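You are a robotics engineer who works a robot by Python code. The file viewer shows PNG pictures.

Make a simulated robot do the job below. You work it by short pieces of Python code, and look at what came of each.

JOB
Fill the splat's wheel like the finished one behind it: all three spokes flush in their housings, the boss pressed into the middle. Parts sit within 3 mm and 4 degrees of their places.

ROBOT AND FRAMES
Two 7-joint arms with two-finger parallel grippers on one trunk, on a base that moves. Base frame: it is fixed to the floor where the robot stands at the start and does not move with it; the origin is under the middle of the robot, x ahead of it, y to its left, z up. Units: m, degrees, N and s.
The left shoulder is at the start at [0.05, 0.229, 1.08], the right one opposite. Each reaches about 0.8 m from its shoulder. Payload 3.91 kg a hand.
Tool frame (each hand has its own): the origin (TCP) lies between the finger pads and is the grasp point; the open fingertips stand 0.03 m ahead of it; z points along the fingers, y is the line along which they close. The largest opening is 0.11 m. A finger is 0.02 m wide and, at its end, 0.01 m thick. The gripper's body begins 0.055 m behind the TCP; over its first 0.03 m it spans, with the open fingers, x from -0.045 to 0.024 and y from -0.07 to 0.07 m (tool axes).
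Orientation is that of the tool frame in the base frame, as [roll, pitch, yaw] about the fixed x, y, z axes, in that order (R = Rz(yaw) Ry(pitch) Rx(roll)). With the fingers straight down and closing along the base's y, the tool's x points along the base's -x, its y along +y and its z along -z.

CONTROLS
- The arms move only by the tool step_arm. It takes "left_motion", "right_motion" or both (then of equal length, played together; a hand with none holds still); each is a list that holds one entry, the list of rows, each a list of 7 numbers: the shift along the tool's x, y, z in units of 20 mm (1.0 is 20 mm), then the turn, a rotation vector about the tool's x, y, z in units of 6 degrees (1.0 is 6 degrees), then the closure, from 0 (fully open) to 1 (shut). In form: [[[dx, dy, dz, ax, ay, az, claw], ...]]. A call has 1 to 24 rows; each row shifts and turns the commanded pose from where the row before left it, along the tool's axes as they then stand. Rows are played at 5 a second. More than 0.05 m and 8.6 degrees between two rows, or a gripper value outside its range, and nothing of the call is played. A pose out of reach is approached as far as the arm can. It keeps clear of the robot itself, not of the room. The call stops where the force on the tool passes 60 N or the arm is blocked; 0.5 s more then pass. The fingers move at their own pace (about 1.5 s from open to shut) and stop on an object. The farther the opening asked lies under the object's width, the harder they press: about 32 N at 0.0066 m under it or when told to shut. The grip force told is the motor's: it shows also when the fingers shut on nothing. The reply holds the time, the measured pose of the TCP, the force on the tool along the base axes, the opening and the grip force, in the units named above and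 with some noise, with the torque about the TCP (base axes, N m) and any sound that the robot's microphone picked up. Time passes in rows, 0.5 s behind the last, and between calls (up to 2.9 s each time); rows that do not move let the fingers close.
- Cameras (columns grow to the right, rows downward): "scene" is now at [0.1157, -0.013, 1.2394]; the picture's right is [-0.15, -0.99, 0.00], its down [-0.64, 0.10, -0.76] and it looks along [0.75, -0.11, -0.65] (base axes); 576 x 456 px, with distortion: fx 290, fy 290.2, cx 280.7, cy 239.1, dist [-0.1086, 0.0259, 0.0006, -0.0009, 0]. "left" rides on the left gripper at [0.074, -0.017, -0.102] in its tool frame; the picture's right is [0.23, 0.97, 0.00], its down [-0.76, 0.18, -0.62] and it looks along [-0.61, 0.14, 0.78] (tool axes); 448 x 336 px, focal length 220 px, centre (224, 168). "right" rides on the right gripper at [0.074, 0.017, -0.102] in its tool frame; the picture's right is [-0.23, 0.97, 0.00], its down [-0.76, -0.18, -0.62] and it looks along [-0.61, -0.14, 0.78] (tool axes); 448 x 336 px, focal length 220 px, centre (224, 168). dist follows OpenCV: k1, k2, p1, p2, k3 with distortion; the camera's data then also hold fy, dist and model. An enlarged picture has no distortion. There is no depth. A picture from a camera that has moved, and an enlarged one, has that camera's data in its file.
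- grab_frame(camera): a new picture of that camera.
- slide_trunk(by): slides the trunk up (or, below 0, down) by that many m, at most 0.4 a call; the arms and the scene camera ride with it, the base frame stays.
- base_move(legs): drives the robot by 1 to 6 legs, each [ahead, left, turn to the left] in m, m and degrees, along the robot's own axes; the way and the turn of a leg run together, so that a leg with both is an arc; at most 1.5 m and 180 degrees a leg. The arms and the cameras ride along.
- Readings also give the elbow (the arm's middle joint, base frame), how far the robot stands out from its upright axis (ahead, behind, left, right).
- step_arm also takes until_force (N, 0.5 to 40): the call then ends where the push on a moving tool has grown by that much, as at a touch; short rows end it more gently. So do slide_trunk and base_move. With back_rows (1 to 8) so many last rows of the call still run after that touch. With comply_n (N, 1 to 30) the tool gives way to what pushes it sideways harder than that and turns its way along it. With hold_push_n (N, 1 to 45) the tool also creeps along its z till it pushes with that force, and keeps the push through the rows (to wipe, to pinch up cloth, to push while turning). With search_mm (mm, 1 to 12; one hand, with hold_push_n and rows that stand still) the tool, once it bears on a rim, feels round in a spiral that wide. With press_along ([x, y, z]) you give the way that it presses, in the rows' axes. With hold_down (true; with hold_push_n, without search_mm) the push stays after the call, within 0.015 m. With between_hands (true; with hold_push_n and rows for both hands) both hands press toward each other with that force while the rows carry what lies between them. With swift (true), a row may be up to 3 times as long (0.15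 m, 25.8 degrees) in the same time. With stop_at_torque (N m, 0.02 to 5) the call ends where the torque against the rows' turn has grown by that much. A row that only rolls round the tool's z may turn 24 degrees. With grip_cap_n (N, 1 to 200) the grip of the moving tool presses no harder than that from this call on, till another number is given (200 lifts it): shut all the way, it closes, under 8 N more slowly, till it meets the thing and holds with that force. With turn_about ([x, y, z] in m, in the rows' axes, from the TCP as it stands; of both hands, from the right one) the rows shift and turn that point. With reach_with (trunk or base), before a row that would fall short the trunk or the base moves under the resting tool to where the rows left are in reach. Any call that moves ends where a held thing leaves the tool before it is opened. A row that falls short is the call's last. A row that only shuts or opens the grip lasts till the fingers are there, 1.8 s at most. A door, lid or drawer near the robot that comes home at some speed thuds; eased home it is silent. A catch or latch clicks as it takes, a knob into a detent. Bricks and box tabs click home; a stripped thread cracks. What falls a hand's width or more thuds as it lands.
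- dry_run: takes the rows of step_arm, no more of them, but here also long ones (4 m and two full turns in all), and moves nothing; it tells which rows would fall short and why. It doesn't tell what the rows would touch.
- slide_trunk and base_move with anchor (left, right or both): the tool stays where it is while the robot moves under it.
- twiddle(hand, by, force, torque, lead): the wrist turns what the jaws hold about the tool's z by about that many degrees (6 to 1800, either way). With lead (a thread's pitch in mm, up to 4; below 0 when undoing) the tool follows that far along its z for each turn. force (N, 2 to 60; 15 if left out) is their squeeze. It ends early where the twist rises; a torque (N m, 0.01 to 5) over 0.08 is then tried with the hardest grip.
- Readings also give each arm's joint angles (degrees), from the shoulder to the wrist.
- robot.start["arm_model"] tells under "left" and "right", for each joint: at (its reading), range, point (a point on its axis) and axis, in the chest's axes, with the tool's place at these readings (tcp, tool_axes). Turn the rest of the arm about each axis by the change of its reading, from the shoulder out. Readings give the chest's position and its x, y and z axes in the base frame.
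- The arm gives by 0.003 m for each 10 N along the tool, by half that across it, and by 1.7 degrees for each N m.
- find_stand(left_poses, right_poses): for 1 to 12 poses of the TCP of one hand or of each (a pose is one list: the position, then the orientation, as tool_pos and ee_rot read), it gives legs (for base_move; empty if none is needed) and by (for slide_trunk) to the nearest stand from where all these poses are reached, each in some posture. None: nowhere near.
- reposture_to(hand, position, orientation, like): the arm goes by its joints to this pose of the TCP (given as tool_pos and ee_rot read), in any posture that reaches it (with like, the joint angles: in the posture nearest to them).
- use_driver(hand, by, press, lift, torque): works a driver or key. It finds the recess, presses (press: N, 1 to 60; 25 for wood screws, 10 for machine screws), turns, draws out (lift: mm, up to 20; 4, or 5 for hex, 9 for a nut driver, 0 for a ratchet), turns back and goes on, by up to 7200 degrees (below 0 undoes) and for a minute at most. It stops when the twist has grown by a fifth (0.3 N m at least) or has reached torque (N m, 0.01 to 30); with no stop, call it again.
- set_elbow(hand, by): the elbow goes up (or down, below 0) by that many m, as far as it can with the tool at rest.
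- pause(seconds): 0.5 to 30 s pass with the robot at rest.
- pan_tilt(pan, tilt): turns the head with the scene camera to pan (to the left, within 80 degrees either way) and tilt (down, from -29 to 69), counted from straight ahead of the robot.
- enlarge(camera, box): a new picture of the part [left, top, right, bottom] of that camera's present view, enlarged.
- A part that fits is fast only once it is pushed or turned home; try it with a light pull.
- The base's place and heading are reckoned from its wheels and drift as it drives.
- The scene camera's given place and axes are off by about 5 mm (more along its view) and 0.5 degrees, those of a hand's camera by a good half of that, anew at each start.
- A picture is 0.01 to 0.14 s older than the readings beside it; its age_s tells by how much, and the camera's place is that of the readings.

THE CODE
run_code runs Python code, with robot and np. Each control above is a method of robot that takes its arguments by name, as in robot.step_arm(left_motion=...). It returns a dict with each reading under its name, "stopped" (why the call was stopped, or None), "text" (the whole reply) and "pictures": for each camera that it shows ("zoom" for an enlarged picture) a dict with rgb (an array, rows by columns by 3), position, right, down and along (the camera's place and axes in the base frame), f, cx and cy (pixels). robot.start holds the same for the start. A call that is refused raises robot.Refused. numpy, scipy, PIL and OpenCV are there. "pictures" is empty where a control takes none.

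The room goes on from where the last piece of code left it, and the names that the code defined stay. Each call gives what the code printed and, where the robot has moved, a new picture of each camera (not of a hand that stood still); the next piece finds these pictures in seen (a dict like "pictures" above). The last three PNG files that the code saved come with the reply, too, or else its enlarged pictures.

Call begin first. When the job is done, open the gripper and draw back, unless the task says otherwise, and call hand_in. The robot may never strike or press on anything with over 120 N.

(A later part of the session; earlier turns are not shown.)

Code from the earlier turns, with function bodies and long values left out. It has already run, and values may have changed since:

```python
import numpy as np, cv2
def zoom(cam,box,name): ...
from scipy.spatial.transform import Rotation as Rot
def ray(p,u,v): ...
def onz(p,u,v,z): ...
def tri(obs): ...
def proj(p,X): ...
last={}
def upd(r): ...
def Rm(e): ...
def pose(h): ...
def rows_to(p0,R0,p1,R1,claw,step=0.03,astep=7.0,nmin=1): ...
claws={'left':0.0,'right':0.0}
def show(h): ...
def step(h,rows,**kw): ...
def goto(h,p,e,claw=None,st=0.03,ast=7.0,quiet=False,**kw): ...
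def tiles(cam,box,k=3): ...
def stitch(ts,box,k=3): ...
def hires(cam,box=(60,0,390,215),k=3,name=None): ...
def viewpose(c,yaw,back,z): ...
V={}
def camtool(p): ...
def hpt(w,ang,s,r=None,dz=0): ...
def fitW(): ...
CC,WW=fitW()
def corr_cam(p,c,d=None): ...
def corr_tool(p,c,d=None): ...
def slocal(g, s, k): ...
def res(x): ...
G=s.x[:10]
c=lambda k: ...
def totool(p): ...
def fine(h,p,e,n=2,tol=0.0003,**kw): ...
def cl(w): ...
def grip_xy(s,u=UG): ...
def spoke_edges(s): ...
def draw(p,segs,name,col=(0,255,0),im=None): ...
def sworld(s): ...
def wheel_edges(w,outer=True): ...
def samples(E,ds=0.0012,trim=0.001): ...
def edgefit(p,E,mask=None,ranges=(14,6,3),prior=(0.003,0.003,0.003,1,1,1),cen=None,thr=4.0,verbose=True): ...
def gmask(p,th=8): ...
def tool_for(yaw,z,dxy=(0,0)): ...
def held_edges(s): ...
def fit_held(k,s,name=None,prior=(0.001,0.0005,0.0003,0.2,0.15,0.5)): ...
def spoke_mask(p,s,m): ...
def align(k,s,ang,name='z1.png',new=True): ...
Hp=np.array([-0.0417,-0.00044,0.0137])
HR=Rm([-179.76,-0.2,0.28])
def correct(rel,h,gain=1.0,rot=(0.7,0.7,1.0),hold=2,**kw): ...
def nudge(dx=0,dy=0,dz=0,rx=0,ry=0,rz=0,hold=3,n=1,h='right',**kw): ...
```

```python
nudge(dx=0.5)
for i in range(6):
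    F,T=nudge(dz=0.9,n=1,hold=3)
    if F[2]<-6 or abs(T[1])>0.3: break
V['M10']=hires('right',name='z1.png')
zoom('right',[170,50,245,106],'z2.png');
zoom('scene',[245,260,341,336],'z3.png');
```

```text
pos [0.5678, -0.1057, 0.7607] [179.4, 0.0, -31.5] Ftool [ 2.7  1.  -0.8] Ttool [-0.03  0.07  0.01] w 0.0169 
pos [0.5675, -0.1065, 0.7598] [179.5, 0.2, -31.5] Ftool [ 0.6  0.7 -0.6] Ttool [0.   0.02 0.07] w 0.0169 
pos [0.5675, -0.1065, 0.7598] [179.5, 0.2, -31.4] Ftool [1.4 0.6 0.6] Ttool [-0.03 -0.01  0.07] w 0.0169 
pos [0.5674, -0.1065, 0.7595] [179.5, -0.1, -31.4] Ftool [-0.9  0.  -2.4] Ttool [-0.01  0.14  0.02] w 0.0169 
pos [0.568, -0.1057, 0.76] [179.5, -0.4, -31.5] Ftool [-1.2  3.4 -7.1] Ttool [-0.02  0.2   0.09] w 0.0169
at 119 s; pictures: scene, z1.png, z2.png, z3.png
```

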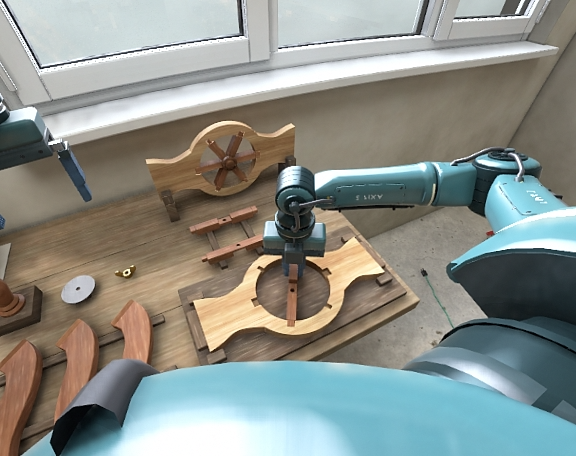

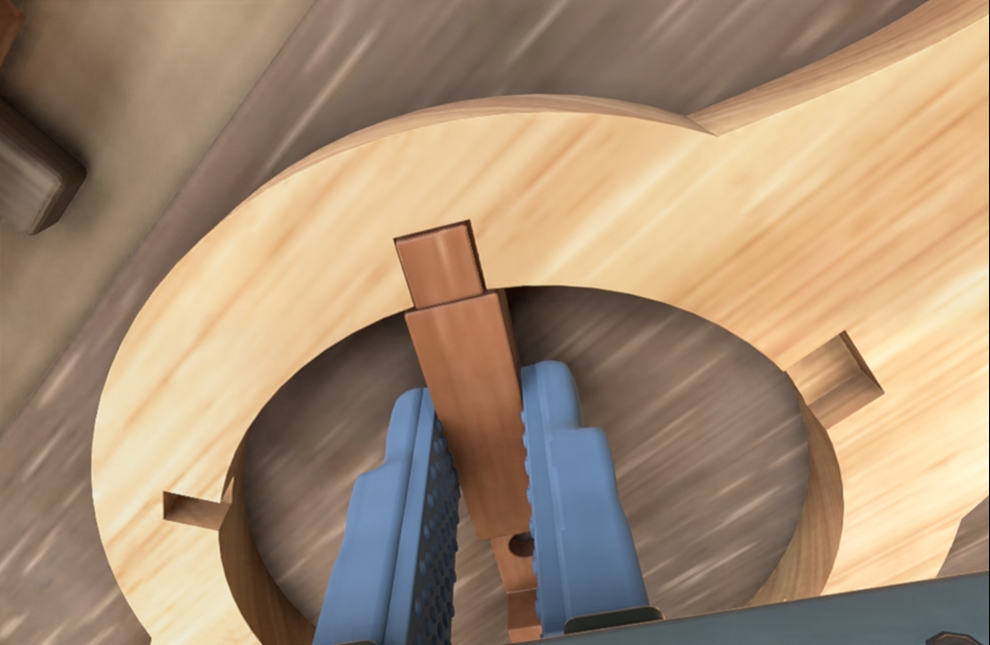

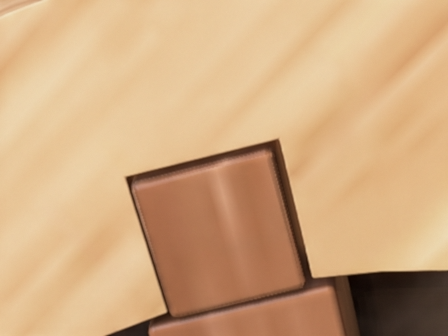

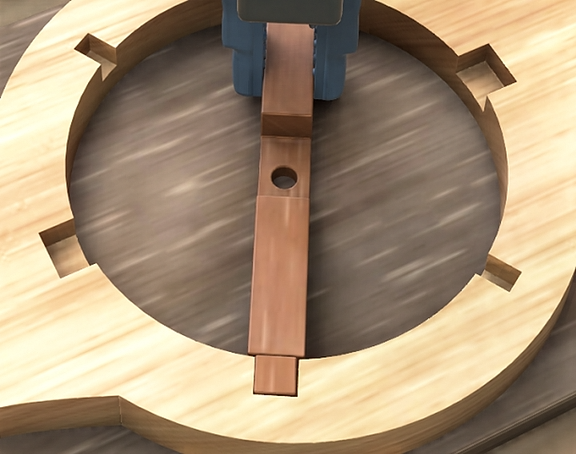

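```python
nudge(dz=-1.0)
step('right',[[0,0,0,0,0,0,cl(0.028)]]*4);show('right')
step('right',[[0,0,-0.2,0,0,0,cl(0.028)]]*5+[[0,0,-1,0,0,0,cl(0.028)]]*2);show('right')
goto('right',viewpose(WW,30,0.02,0.835),[180,0,28],claw=0.0);upd(robot.pause(seconds=0.7))
V['w1']=hires('right',name='z1.png')
placed=[-30]
```

```text
pos [0.5682, -0.1059, 0.7602] [179.5, -0.1, -31.4] Ftool [-0.1  0.4 -2.9] Ttool [-0.    0.09  0.03] w 0.0169 
right t 121.1 pos [0.5667, -0.1059, 0.7582] rot [179.5, -0.1, -31.4] F [-0.2, -0.4, -0.7] T [0.02, 0.03, 0.0] w 0.028 g 0.0 stop None
right t 122.9 pos [0.567, -0.1068, 0.8164] rot [179.5, -0.2, -31.5] F [0.1, 0.0, 0.5] T [0.0, -0.01, -0.03] w 0.028 g 0.0 stop None
right t 125.2 pos [0.5509, -0.0749, 0.8375] rot [-179.7, 0.4, 28.0] F [0.1, 0.2, 0.3] T [0.01, 0.01, 0.02] w 0.11 g 0.0 stop None
at 126 s; pictures: scene, right, z1.png
```

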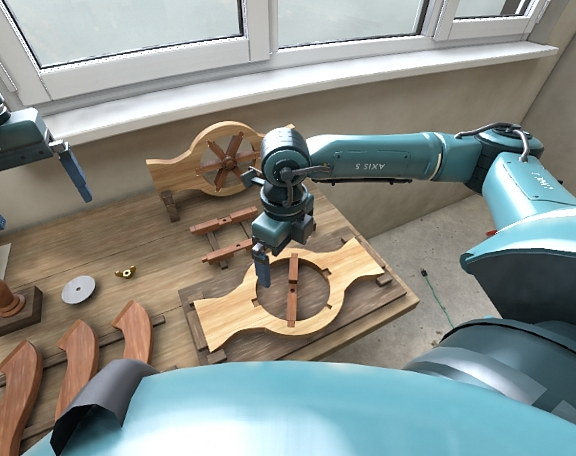

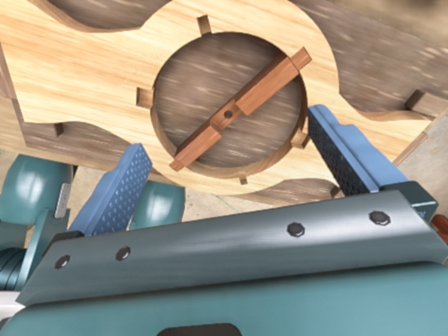

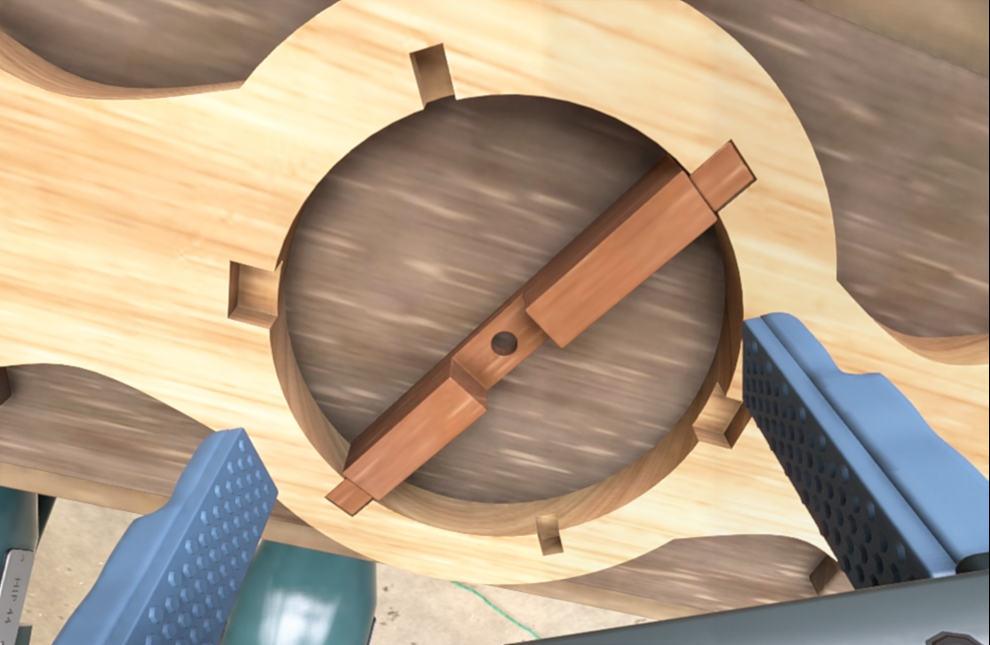

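```python
def placed_mask(p,m):
    for a in placed:
        aa=np.radians(a+WW[3]);P=np.array([[u,v,z] for u in(-0.09,0.09) for v in(-0.011,0.011) for z in (0,-0.02)])
        q=proj(p,Rot.from_euler('z',aa).apply(P)+WW[:3]);cv2.fillConvexPoly(m,cv2.convexHull(q.astype('i4')),1)
    return m
def wheel_fit(p,m,name=None):
    # coarse search on edge strength, then refinement
    E=wheel_edges(WW);P,T=samples(E,0.002)
    im=cv2.GaussianBlur(p['rgb'].astype('f4'),(0,0),1.5);gx=cv2.Sobel(im,cv2.CV_32F,1,0).sum(2);gy=cv2.Sobel(im,cv2.CV_32F,0,1).sum(2);H,W=gx.shape
    q=proj(p,P);t=proj(p,P+T*1e-4)-q;t/=np.linalg.norm(t,axis=1)[:,None];n=np.c_[-t[:,1],t[:,0]]
    qi=np.clip(q.round().astype(int),0,[W-1,H-1]);ok=(m[qi[:,1],qi[:,0]]==0)&(q[:,0]>15)&(q[:,0]<W-15)&(q[:,1]>15)&(q[:,1]<H-15)
    P=P[ok];n=n[ok];best=(0,None)
    for dx in np.arange(-3,3.1,0.5):
        for dy in np.arange(-3,3.1,0.5):
            for dz in np.arange(-2,2.1,1):
                d=np.array([dx,dy,dz])*1e-3;qi=np.clip(proj(p,P+d).round().astype(int),0,[W-1,H-1])
                sc=np.minimum(abs(gx[qi[:,1],qi[:,0]]*n[:,0]+gy[qi[:,1],qi[:,0]]*n[:,1]),300).sum()
                if sc>best[0]: best=(sc,d)
    d=best[1];x,E=edgefit(p,[(a+d,b+d) for a,b in E],m,cen=WW[:3]+d,ranges=(5,3,3),prior=(0.002,0.002,0.002,0.2,0.2,0.5))
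    x[:3]+=d
    if name: draw(p,E,name)
    return x,E
p=c('w1');x,E=wheel_fit(p,placed_mask(p,gmask(p)),'z2.png');print(x)
Rw=Rot.from_rotvec(x[3:])*Rot.from_euler('z',-30+WW[3],degrees=True);pw=WW[:3]+x[:3]
for u,v in[(689,176),(717,218),(342,475),(378,501),(527,310),(560,348),(451,377),(486,408),(729,142),(754,179),(326,497),(352,514)]:
    o,d=ray(p,u,v);o=Rw.inv().apply(o-pw);d=Rw.inv().apply(d);print((o-d*o[2]/d[2])[:2]*1e3)
```

```text
edgefit n 531 med 0.24 shift mm [ 0.0013 -0.2468 -0.3607] rot [-0.0892  0.0241  0.0254]
[ 0.      0.0003  0.0006 -0.0016  0.0004  0.0004]
[74.0984  6.6647]
[73.8053 -8.0319]
[-73.7754   8.4659]
[-73.6476  -8.6034]
[17.2363  8.7133]
[16.4631 -7.9722]
[-16.079    8.8226]
[-15.9079  -7.578 ]
[86.2547  6.4195]
[86.4682 -6.1541]
[-86.3163   6.1728]
[-85.8145  -5.8704]
at 126 s; pictures: z2.png
```

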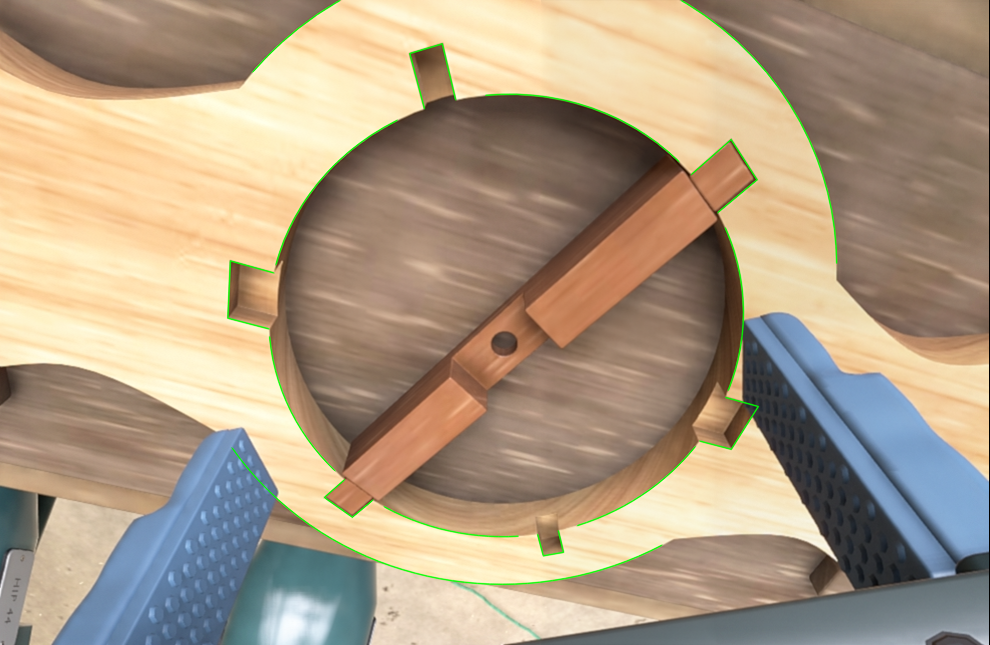

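```python
def align(k,s,ang,name='z1.png',new=True):
    if new: V[k]=hires('right')
    p=c(k);m=placed_mask(p,spoke_mask(p,s,gmask(p)))
    x,E=wheel_fit(p,m)
    Rw=Rot.from_rotvec(x[3:])*Rot.from_euler('z',ang+WW[3],degrees=True);pw=WW[:3]+x[:3]
    Rs=p['tR2']*HR;ps=p['tR2'].apply(Hp)+p['tp2']
    Rrel=Rw.inv()*Rs;prel=Rw.inv().apply(ps-pw)
    print('rel centre mm',(prel*1e3).round(2),'rot',Rrel.as_euler('xyz',degrees=True).round(2),'| + end',((Rrel.apply([G[0],0,0])+prel-[G[0],0,0])*1e3).round(2),'- end',((Rrel.apply([-G[0],0,0])+prel+[G[0],0,0])*1e3).round(2))
    im=draw(totool(p),held_edges(s),None);draw(p,E,name,(0,0,255),im)
    return prel,Rrel
placed=[]
for k in('M8','M9','M10'): rel=align(k,'M',-30,new=False)
placed=[-30]
HpM,HRM=Hp.copy(),HR
g=grip_xy('F');print(g)
goto('right',[0.60,-0.04,0.835],[180,0,88.1],claw=cl(0.036))
goto('right',[*g,0.815],[180,0,88.1],st=0.02)
goto('right',[*g,0.785],[180,0,88.1],st=0.01)
fine('right',np.array([*g,0.785]),[180,0,88.1],n=1)
V['F0']=hires('right');show('right');print(last['right_joint angles'])
draw(c('F0'),sum([sworld(s) for s in 'NF'],[]),'z2.png');
```

```text
edgefit n 389 med 0.02 shift mm [-0.1196 -0.2119  0.0789] rot [-0.0889  0.172   0.0783]
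rel centre mm [ 0.93  0.2  13.28] rot [-0.17  0.13  0.16] | + end [ 0.93  0.44 13.09] - end [ 0.94 -0.04 13.48]
edgefit n 352 med 0.24 shift mm [0.0342 0.0357 0.2614] rot [-0.1152  0.098   0.1007]
rel centre mm [0.93 0.13 3.09] rot [-0.31  0.12  0.01] | + end [0.93 0.15 2.92] - end [0.93 0.11 3.26]
edgefit n 345 med 0.02 shift mm [0.1233 0.3339 0.0607] rot [-0.136   0.0042  0.0591]
rel centre mm [1.1  0.17 0.95] rot [-0.25 -0.33  0.03] | + end [1.1  0.22 1.44] - end [1.11 0.12 0.46]
[0.7847 0.0104]
right t 128.6 pos [0.5997, -0.0373, 0.8365] rot [179.6, -0.3, 88.3] F [0.5, -0.8, 0.1] T [0.03, 0.0, 0.01] w 0.0357 g 0.1 stop None
right t 131.1 pos [0.7851, 0.0104, 0.8142] rot [-179.9, 0.0, 88.1] F [-0.3, -0.2, -0.2] T [0.03, -0.02, 0.0] w 0.0357 g 0.1 stop None
right t 132.2 pos [0.7847, 0.0091, 0.7851] rot [180.0, 0.0, 88.1] F [-0.2, -0.3, -0.9] T [0.02, 0.07, 0.0] w 0.0357 g 0.0 stop None
right t 132.9 pos [0.7854, 0.0104, 0.7857] rot [180.0, 0.0, 88.1] F [0.3, 0.5, 0.5] T [0.0, 0.04, 0.0] w 0.0357 g 0.0 stop None
right t 133.4 pos [0.7854, 0.0103, 0.7857] rot [180.0, 0.0, 88.1] F [0.2, 0.5, 0.7] T [-0.02, -0.02, -0.01] w 0.0357 g 0.1 stop None
[77.8, 6.5, -84.3, 37.0, -100.8, 82.9, -57.6]
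at 133 s; pictures: scene, right, z1.png, z2.png
```

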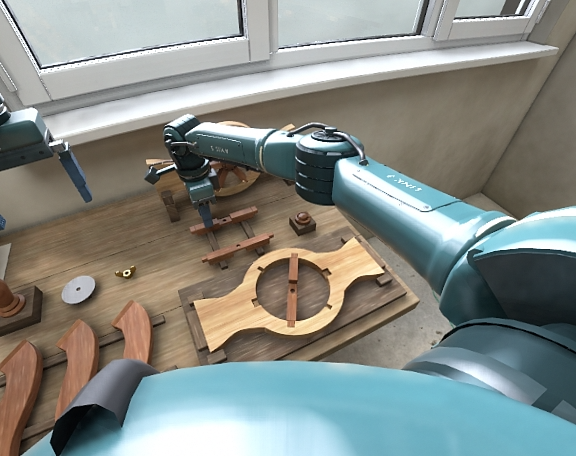

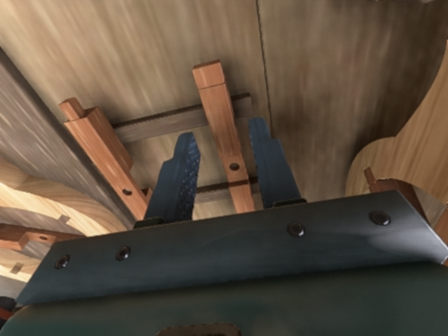

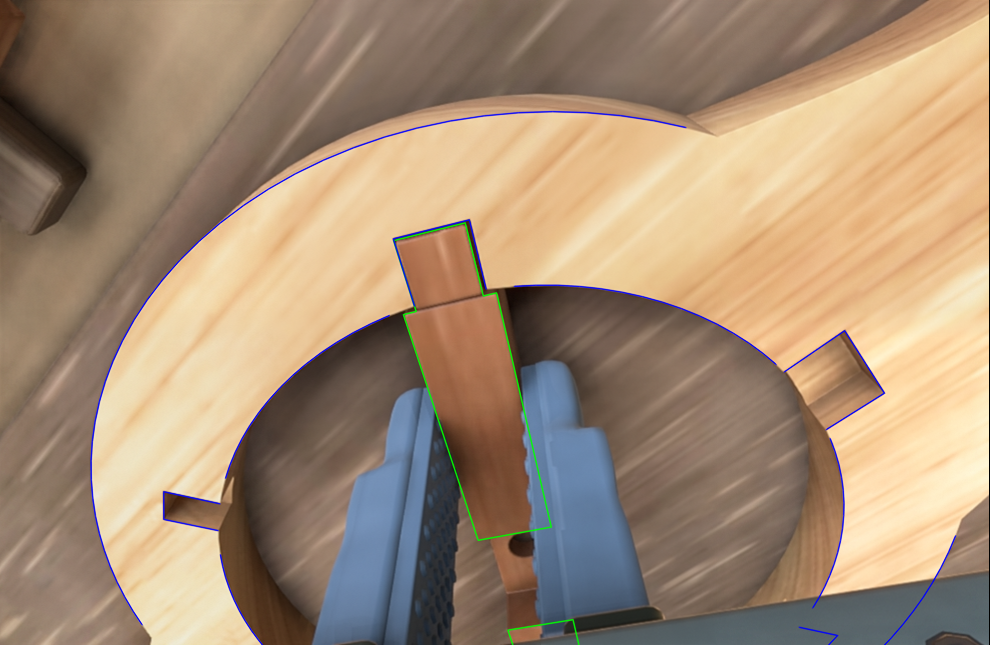

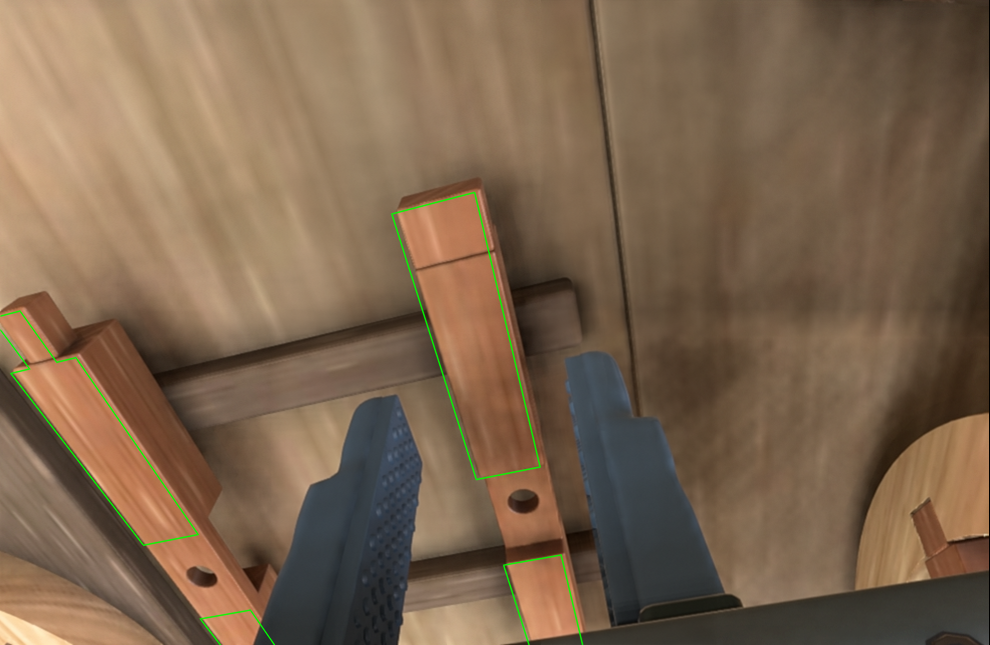

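```python
rows=[[0,0,0.25,0,0,0,claws['right']]]*5
print(robot.dry_run(right_motion=[rows])['text'])
step('right',rows+[[0,0,0,0,0,0,claws['right']]]*2,until_force=6);show('right');print(last['right_joint angles'])
V['F0b']=hires('right');show('right')
draw(c('F0b'),sum([sworld(s) for s in 'NF'],[]),'z2.png');
```

```text
every row is in reach
right t 135.0 pos [0.7841, 0.0098, 0.7599] rot [180.0, 0.0, 88.1] F [-0.3, 0.2, -1.1] T [-0.02, 0.01, 0.0] w 0.0357 g 0.0 stop None
[75.5, 5.4, -84.9, 34.3, -101.3, 80.2, -59.0]
right t 135.5 pos [0.7842, 0.0097, 0.7602] rot [180.0, 0.0, 88.1] F [-0.8, 0.0, -0.9] T [-0.02, 0.02, 0.01] w 0.0357 g 0.1 stop None
at 136 s; pictures: scene, right, z2.png
```

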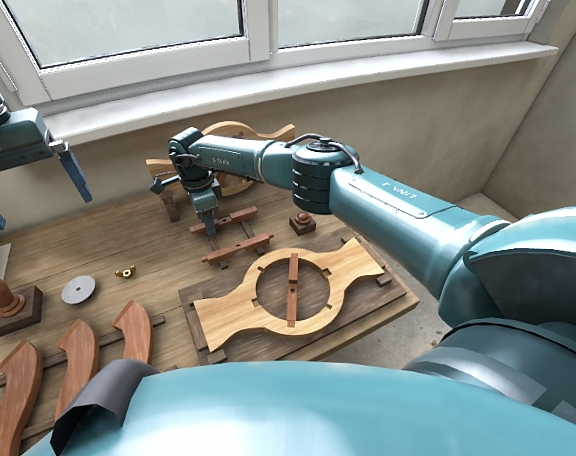

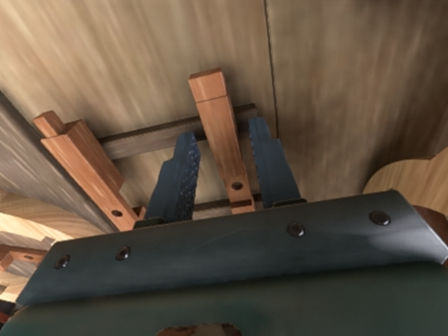

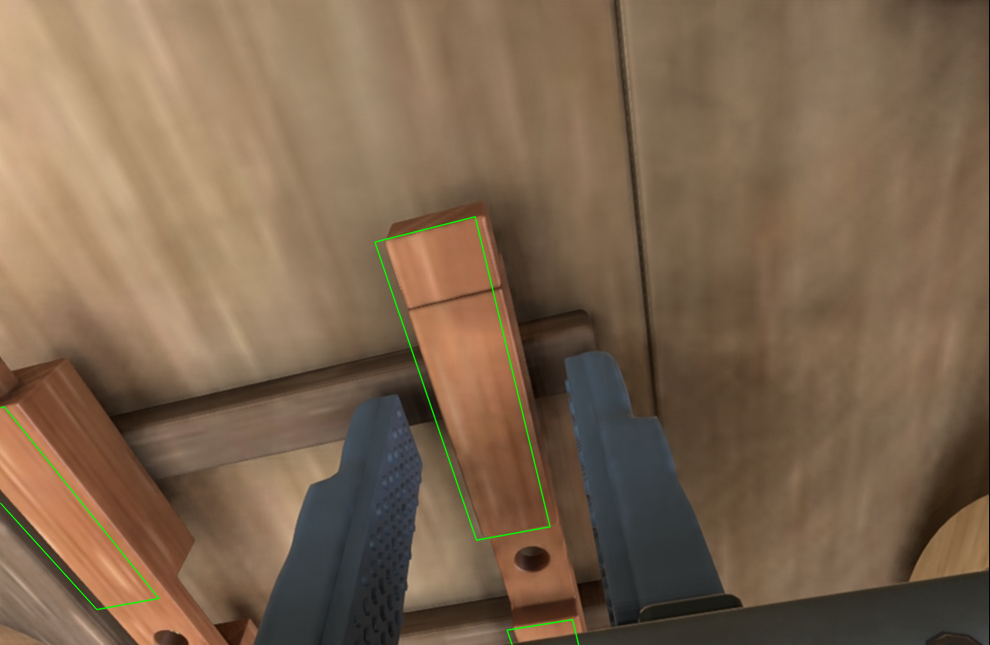

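```python
nudge(dy=1.2,hold=2)
step('right',[[0,0,0,0,0,0,cl(0.024)]]*3)
step('right',[[0,0,0,0,0,0,1.0]]*5);show('right')
V['F1']=hires('right');show('right')
step('right',[[0,0,-0.15,0,0,0,1.0]]*4+[[0,0,-0.5,0,0,0,1.0]]*4+[[0,0,0,0,0,0,1.0]]*2);show('right')
V['F2']=hires('right')
Hp,HR=HpM.copy(),HRM
for k in('F1','F2'):
    a,b=fit_held(k,'F','z2.png');print(b*1e3,a.as_euler('xyz',degrees=True))
draw(totool(c('F2')),held_edges('F'),'z1.png');
```

```text
pos [0.7847, 0.0084, 0.76] [180.0, 0.0, 88.1] Ftool [-0.3 -0.2  0.4] Ttool [0.   0.02 0.01] w 0.0357 
right t 138.8 pos [0.7848, 0.0084, 0.7601] rot [180.0, 0.0, 88.1] F [0.2, 0.5, -0.1] T [-0.01, 0.0, 0.02] w 0.0171 g 31.9 stop None
right t 139.3 pos [0.7848, 0.0084, 0.7601] rot [180.0, 0.0, 88.1] F [0.7, 0.1, -0.4] T [0.04, -0.01, 0.0] w 0.0171 g 32.2 stop None
right t 141.4 pos [0.7855, 0.0114, 0.8106] rot [180.0, 0.0, 88.1] F [0.2, 0.7, 0.1] T [0.04, 0.02, -0.02] w 0.0171 g 32.0 stop None
edgefit n 95 med 0.24 shift mm [-0.196  -0.0142  0.4832] rot [0.0084 0.0588 0.1695]
[-41.8952  -0.6021  14.2344] [-179.7513   -0.1413    0.4495]
edgefit n 94 med 0.04 shift mm [-0.2633  0.1181  0.5693] rot [-0.0055  0.0059 -0.1182]
[-41.9637  -0.2188  14.2744] [-179.7655   -0.1941    0.1618]
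at 142 s; pictures: scene, right, z2.png, z1.png
```

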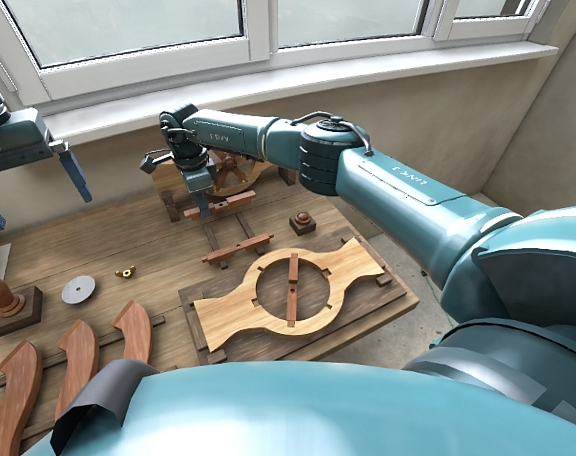

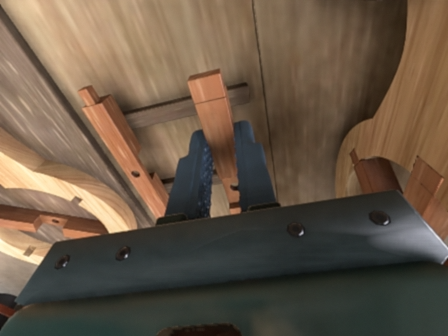

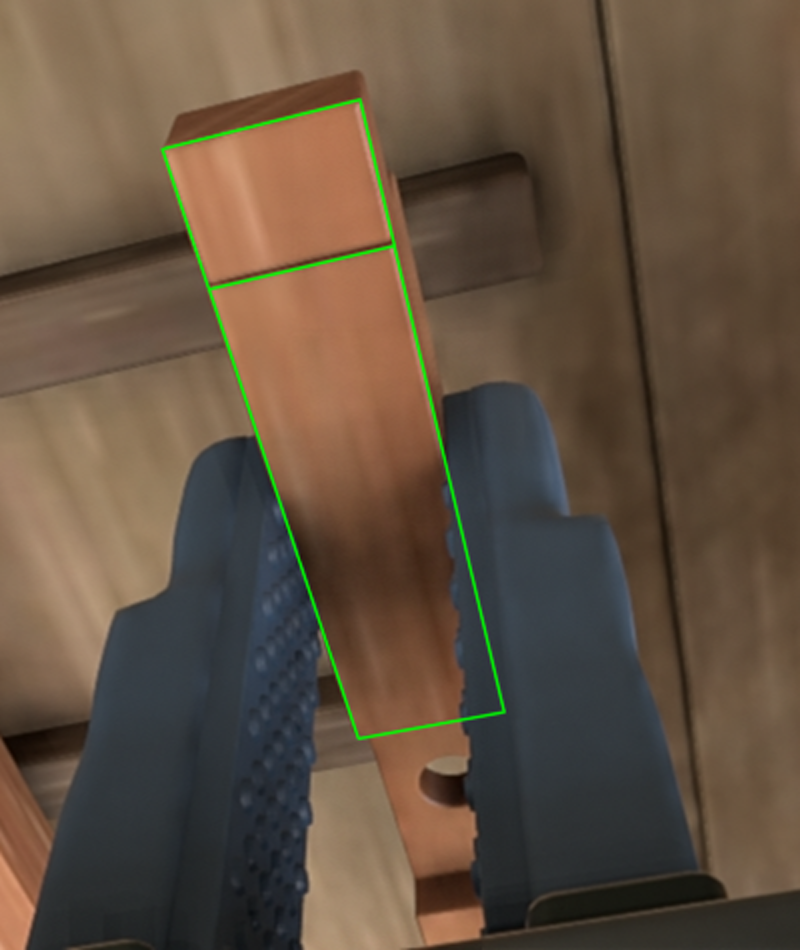

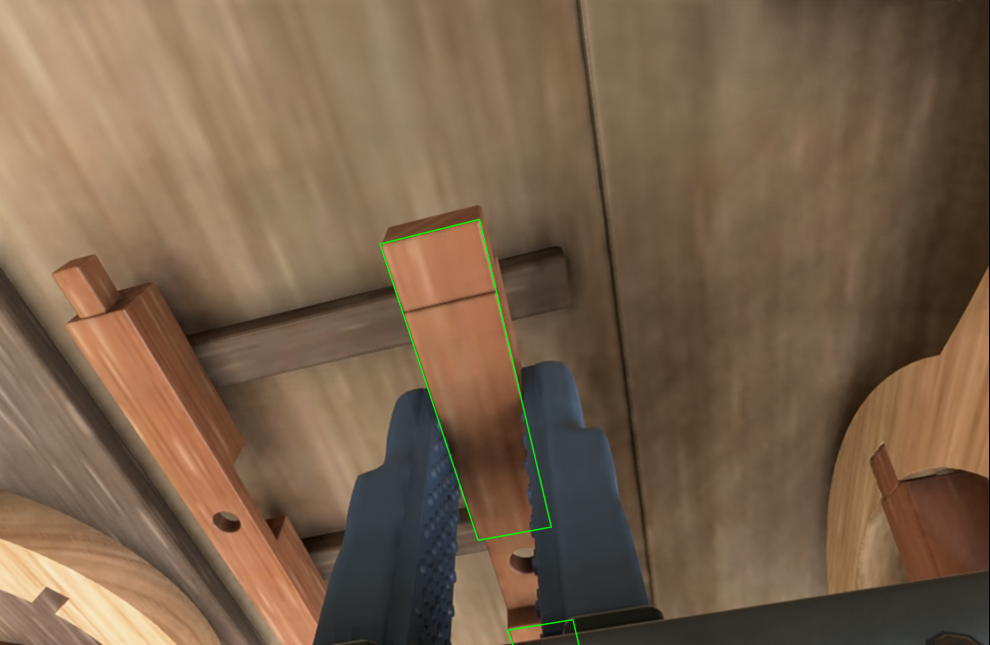

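```python
Hp=np.array([-0.04278,-0.0003,0.0147]);HR=Rm([-179.76,-0.2,0.28]);G[0]=0.0864;G[1]=0.0739
P,R=tool_for(90+WW[3],0.80);goto('right',P,R,st=0.025)
P,R=tool_for(90+WW[3],0.776);goto('right',P,R,st=0.006);upd(robot.pause(seconds=0.5))
rel=align('F3','F',90)
correct(rel,0.027,gain=0.8)
rel=align('F4','F',90)
correct(rel,0.024,gain=0.6)
rel=align('F5','F',90)
zoom('scene',[245,245,341,335],'z2.png');
```

```text
right t 144.6 pos [0.5312, -0.0468, 0.8136] rot [179.7, 0.0, 88.6] F [-0.3, 0.1, -0.7] T [0.04, 0.02, -0.02] w 0.0171 g 32.1 stop None
right t 145.8 pos [0.5356, -0.0402, 0.7932] rot [179.6, -0.5, 88.1] F [-0.7, -0.2, 0.1] T [0.04, 0.02, -0.01] w 0.0171 g 31.9 stop None
edgefit n 407 med 0.01 shift mm [ 0.1673  0.0983 -0.4351] rot [-0.0193 -0.0217 -0.0362]
rel centre mm [ 1.5  -2.28 33.45] rot [-0.09 -0.39 -0.31] | + end [ 1.49 -2.74 34.04] - end [ 1.5  -1.81 32.87]
right t 147.9 pos [0.5354, -0.0422, 0.7863] rot [179.8, -0.1, 88.6] F [0.2, -0.2, -1.3] T [0.0, -0.02, -0.01] w 0.0171 g 32.3 stop None
edgefit n 392 med 0.01 shift mm [ 0.1234 -0.0055  0.2703] rot [-0.059  -0.0977  0.0179]
rel centre mm [ 0.41 -1.81 26.66] rot [0.15 0.05 0.18] | + end [ 0.41 -1.54 26.58] - end [ 0.41 -2.09 26.74]
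right t 149.3 pos [0.5333, -0.0427, 0.7853] rot [179.8, -0.1, 88.6] F [-0.3, -0.1, -0.4] T [0.05, 0.01, 0.0] w 0.0171 g 31.5 stop None
edgefit n 398 med 0.02 shift mm [-0.1296  0.0951  0.3016] rot [-0.0476 -0.1296 -0.025 ]
rel centre mm [ 0.03 -0.14 24.84] rot [0.13 0.03 0.24] | + end [ 0.03  0.23 24.79] - end [ 0.03 -0.5  24.88]
at 150 s; pictures: scene, right, z1.png, z2.png
```

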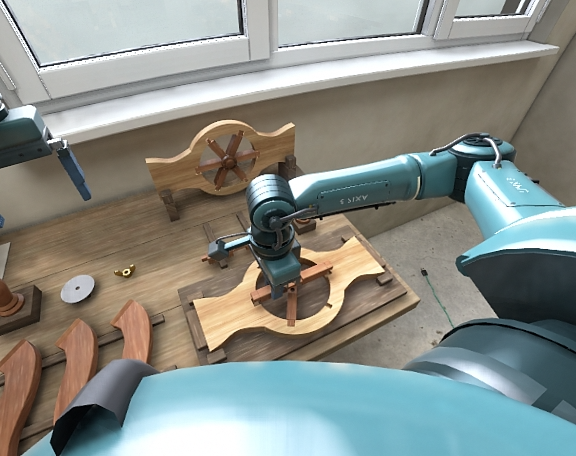

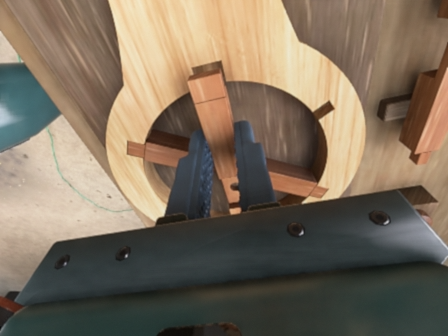

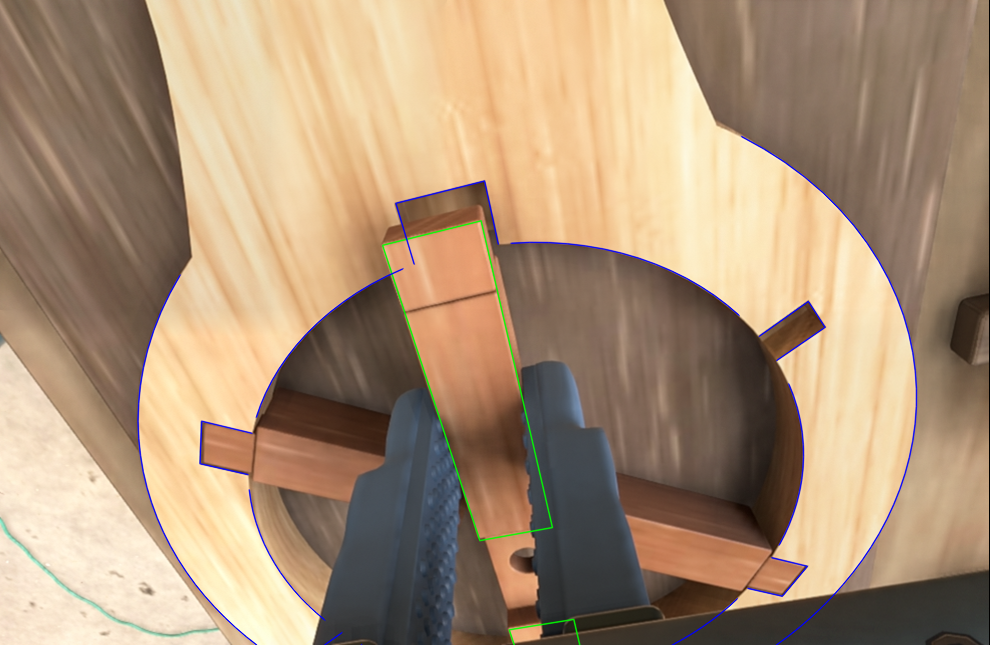

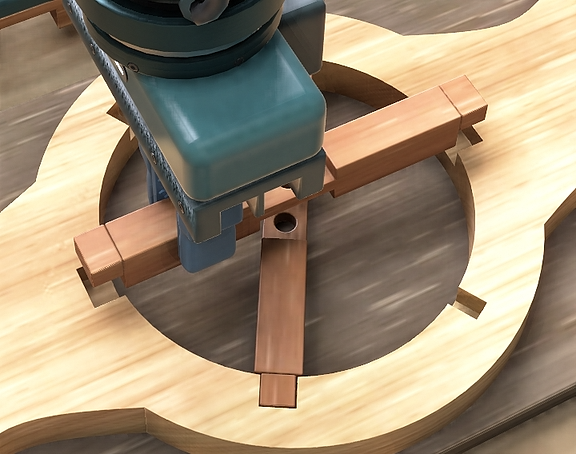

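```python
def feel(total,stp=1.5,fmax=2.5,tmax=0.15):
    d=0
    while d<total-1e-6:
        s_=min(stp,total-d);F,T=nudge(dz=s_,n=1,hold=3);d+=s_
        if F[2]<-fmax or abs(T[1])>tmax: print('contact after',d);return False
    return True
correct(rel,0.0225,gain=0.7,rot=(0,0,1))
rel=align('F6','F',90)
ok=feel((rel[0][2]-0.0125)*1e3)
rel=align('F7','F',90)
zoom('right',[170,50,245,106],'z2.png');
zoom('scene',[245,245,341,335],'z3.png');
```

```text
right t 150.7 pos [0.5338, -0.0435, 0.7812] rot [179.8, 0.1, 88.1] F [0.4, -0.2, -0.6] T [0.01, -0.01, -0.01] w 0.0171 g 31.9 stop None
edgefit n 388 med 0.01 shift mm [ 0.0136 -0.1424  0.1577] rot [-0.1633 -0.1313  0.0019]
rel centre mm [-1.35 -0.42 22.05] rot [ 0.14 -0.   -0.33] | + end [-1.35 -0.91 22.05] - end [-1.35  0.07 22.04]
pos [0.5338, -0.0433, 0.7797] [179.8, 0.1, 88.1] Ftool [-0.2 -0.7  0.4] Ttool [-0.01 -0.03  0.01] w 0.0171 
pos [0.5335, -0.0422, 0.7779] [179.8, 0.1, 88.1] Ftool [ 0.6 -0.8 -0.3] Ttool [-0.02  0.03 -0.01] w 0.0171 
pos [0.5338, -0.0428, 0.7779] [179.8, 0.1, 88.1] Ftool [-0.3  0.5  0.9] Ttool [ 0.01 -0.01 -0.  ] w 0.0171 
pos [0.5337, -0.0423, 0.7764] [179.8, 0.1, 88.1] Ftool [0.  0.6 0.7] Ttool [-0.04  0.02  0.04] w 0.0171 
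pos [0.5327, -0.0416, 0.7738] [179.8, 0.1, 88.1] Ftool [-0.2  0.7  0.1] Ttool [0.   0.02 0.  ] w 0.0171 
pos [0.5319, -0.0417, 0.7734] [179.8, 0.1, 88.1] Ftool [-0.  -0.8  1.1] Ttool [0.   0.01 0.03] w 0.0171 
pos [0.5319, -0.0419, 0.7734] [179.8, 0.1, 88.1] Ftool [ 0.7 -0.1  0.9] Ttool [0.03 0.01 0.01] w 0.0171 
edgefit n 365 med 0.02 shift mm [0.0352 0.0584 0.4157] rot [-0.0088 -0.1846  0.0491]
rel centre mm [ 0.02  0.57 13.73] rot [ 0.15  0.03 -0.33] | + end [ 0.02  0.07 13.69] - end [ 0.02  1.07 13.77]
at 158 s; pictures: scene, right, z1.png, z2.png, z3.png
```

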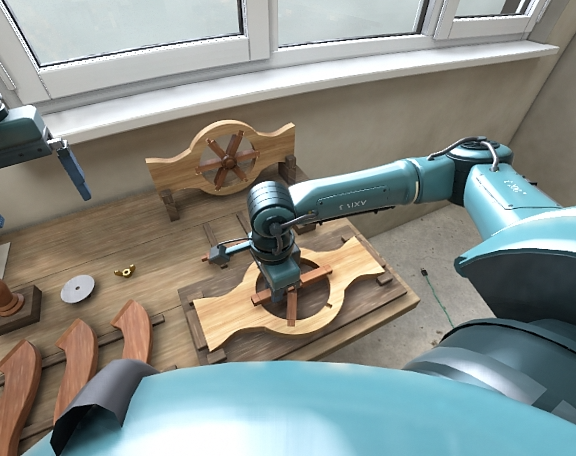

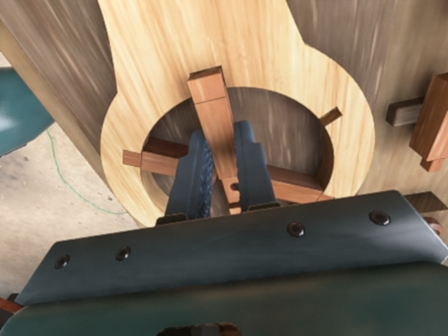

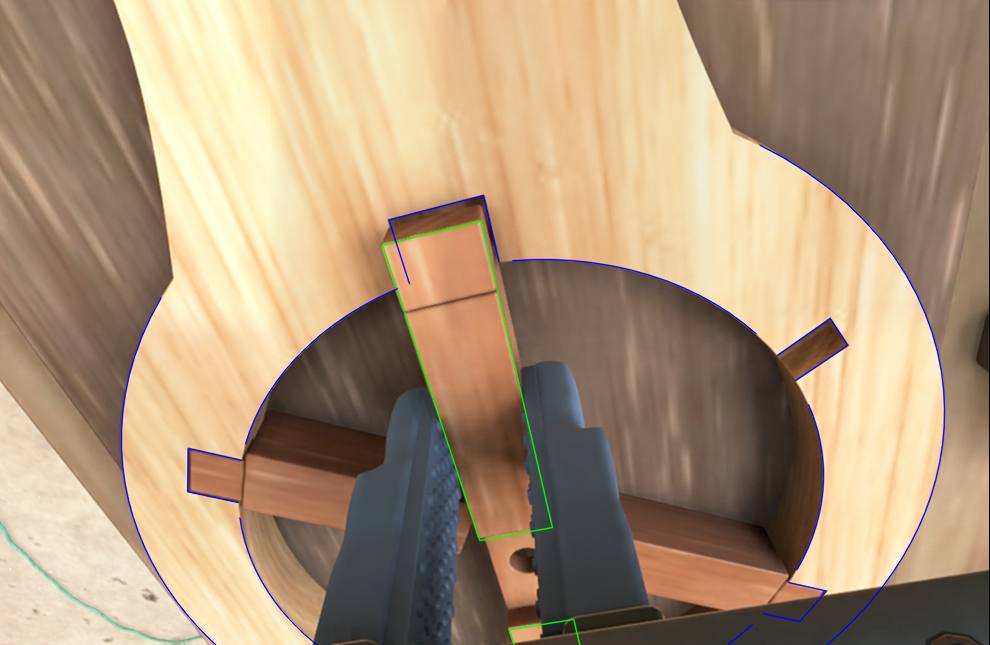

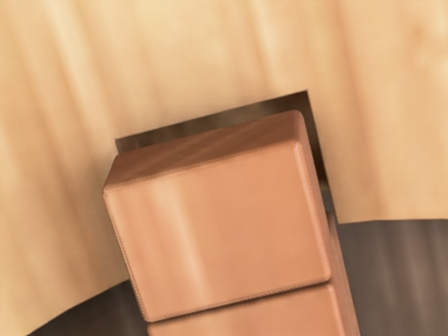

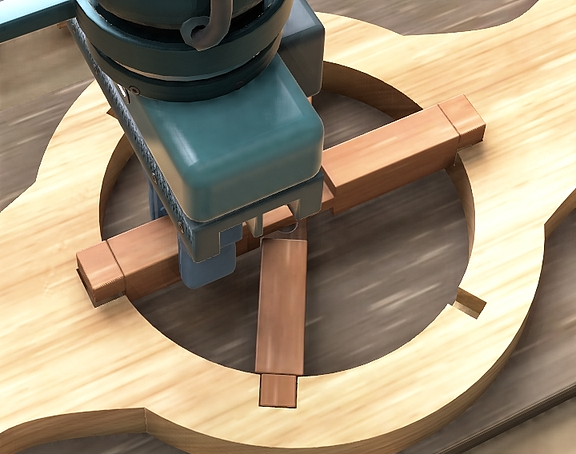

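```python
nudge(rz=-0.07,dy=0.2)
rel=align('F8','F',90)
if abs(rel[1].as_euler('xyz',degrees=True)[2])>0.25 and rel[1].as_euler('xyz',degrees=True)[2]<0:
    nudge(rz=-0.07);rel=align('F8','F',90)
```

```text
pos [0.5319, -0.0418, 0.7734] [179.8, 0.1, 88.1] Ftool [-0.4  1.7 -0.2] Ttool [ 0.01 -0.01  0.01] w 0.0171 
edgefit n 365 med 0.02 shift mm [0.0524 0.1125 0.4215] rot [-0.0197 -0.1884  0.0488]
rel centre mm [ 0.06  0.57 13.72] rot [ 0.15  0.02 -0.32] | + end [ 0.06  0.09 13.7 ] - end [ 0.06  1.06 13.75]
pos [0.5324, -0.0422, 0.7721] [179.8, 0.1, 88.1] Ftool [-0.6 -0.9  0.9] Ttool [ 0.03 -0.   -0.02] w 0.0171 
edgefit n 348 med 0.01 shift mm [-0.2136  0.0118  0.0383] rot [-0.0611 -0.1566  0.0127]
rel centre mm [ 0.61  0.22 13.09] rot [ 0.16  0.06 -0.34] | + end [ 0.6  -0.29 13.  ] - end [ 0.61  0.72 13.18]
at 161 s; pictures: scene, z1.png
```

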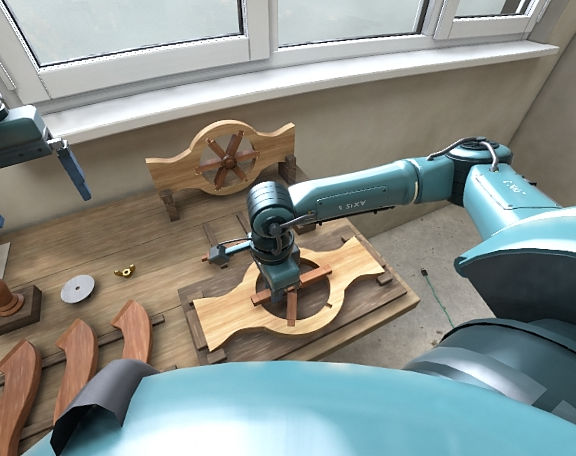

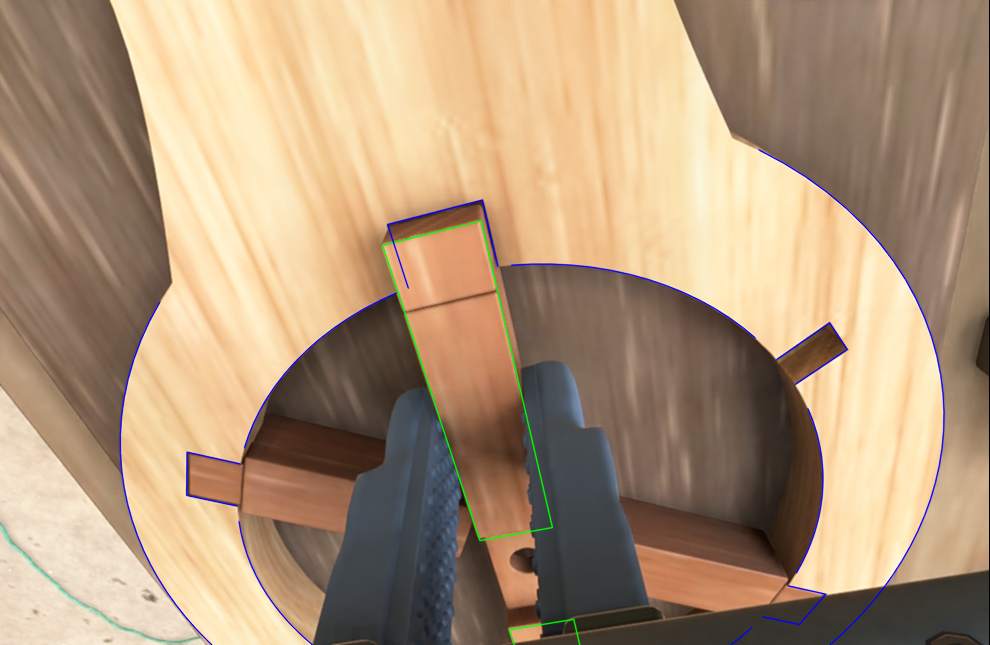

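```python
nudge(rz=-0.18,dx=-0.3)
rel=align('F9','F',90)
```

```text
pos [0.534, -0.042, 0.7722] [179.7, 0.1, 88.5] Ftool [-0.7 -0.3  0.4] Ttool [0.03 0.03 0.02] w 0.0171 
edgefit n 361 med 0.02 shift mm [-0.1384  0.0179 -0.0935] rot [-0.007  -0.0994  0.098 ]
rel centre mm [ 0.1  -1.16 13.  ] rot [ 0.15 -0.    0.15] | + end [ 0.1  -0.93 13.01] - end [ 0.1  -1.38 13.  ]
at 162 s; pictures: scene, z1.png
```

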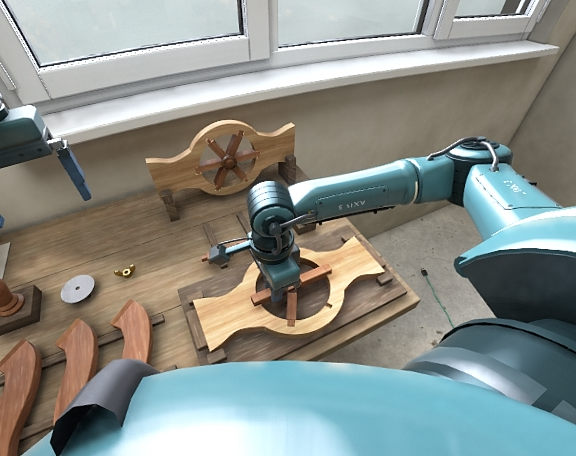

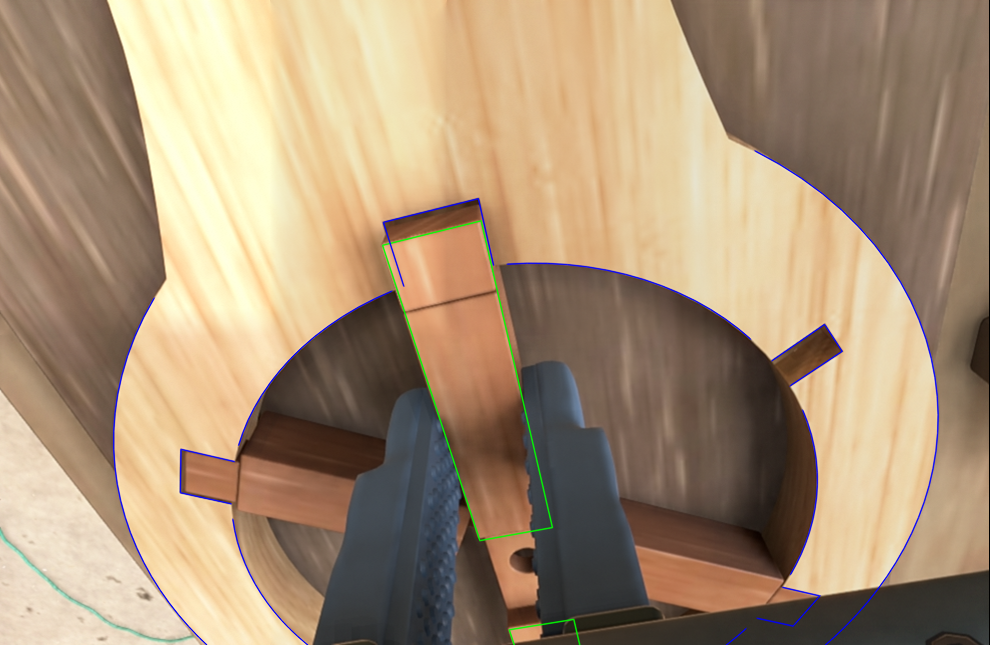

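```python
def ends(rel):
    prel,Rrel=rel;return ((Rrel.apply([G[0],0,0])+prel)[1]*1e3,(Rrel.apply([-G[0],0,0])+prel)[1]*1e3,prel[0]*1e3)
def centre(k,s,ang,n=5,tol=0.5):
    global rel
    for i in range(n):
        a,b,u=ends(rel)
        if max(abs(a),abs(b))<tol and abs(u)<0.65: return True
        yaw=rel[1].as_euler('xyz',degrees=True)[2]
        nudge(dx=-0.5*u if abs(u)>0.3 else 0,dy=0.5*(a+b)/2,rz=0.4*yaw if abs(yaw)>0.24 else 0)
        rel=align(k,s,ang)
    a,b,u=ends(rel);return max(abs(a),abs(b))<tol and abs(u)<0.65
ok=centre('F10','F',90);print(ok)
if ok:
    feel(6.0,1.2)
    rel=align('F11','F',90)
zoom('right',[170,50,245,106],'z2.png');
zoom('scene',[245,245,341,335],'z3.png');
```

```text
pos [0.5337, -0.0429, 0.7728] [179.7, 0.1, 88.6] Ftool [-0.5  0.5 -0.2] Ttool [ 0.01  0.04 -0.01] w 0.0171 
edgefit n 362 med 0.04 shift mm [-0.3552  0.2115 -0.1448] rot [-0.1145 -0.1651 -0.1059]
rel centre mm [-0.35  0.21 12.87] rot [0.14 0.01 0.17] | + end [-0.35  0.47 12.86] - end [-0.35 -0.06 12.88]
True
pos [0.5315, -0.0417, 0.7713] [179.7, 0.1, 88.6] Ftool [ 0.5  0.4 -0.3] Ttool [ 0.01  0.02 -0.03] w 0.0171 
pos [0.533, -0.0419, 0.7709] [179.7, 0.1, 88.6] Ftool [-0.1 -0.2  0.4] Ttool [-0.02 -0.03 -0.01] w 0.0171 
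pos [0.5328, -0.0421, 0.7694] [179.7, 0.1, 88.6] Ftool [0.  0.6 0.1] Ttool [-0.01  0.02  0.01] w 0.0171 
pos [0.5335, -0.0429, 0.7675] [179.7, 0.1, 88.5] Ftool [-0.7 -0.9  0.8] Ttool [0.   0.04 0.01] w 0.0171 
pos [0.533, -0.0418, 0.7656] [179.7, 0.1, 88.6] Ftool [ 0.6  0.3 -0.1] Ttool [ 0.    0.02 -0.01] w 0.0171 
edgefit n 337 med 0.02 shift mm [-0.0835  0.0352  0.3593] rot [-0.0287 -0.1348  0.0896]
rel centre mm [ 0.18 -0.17  6.61] rot [0.14 0.01 0.14] | + end [0.18 0.05 6.59] - end [ 0.18 -0.39  6.62]
at 169 s; pictures: scene, right, z1.png, z2.png, z3.png
```

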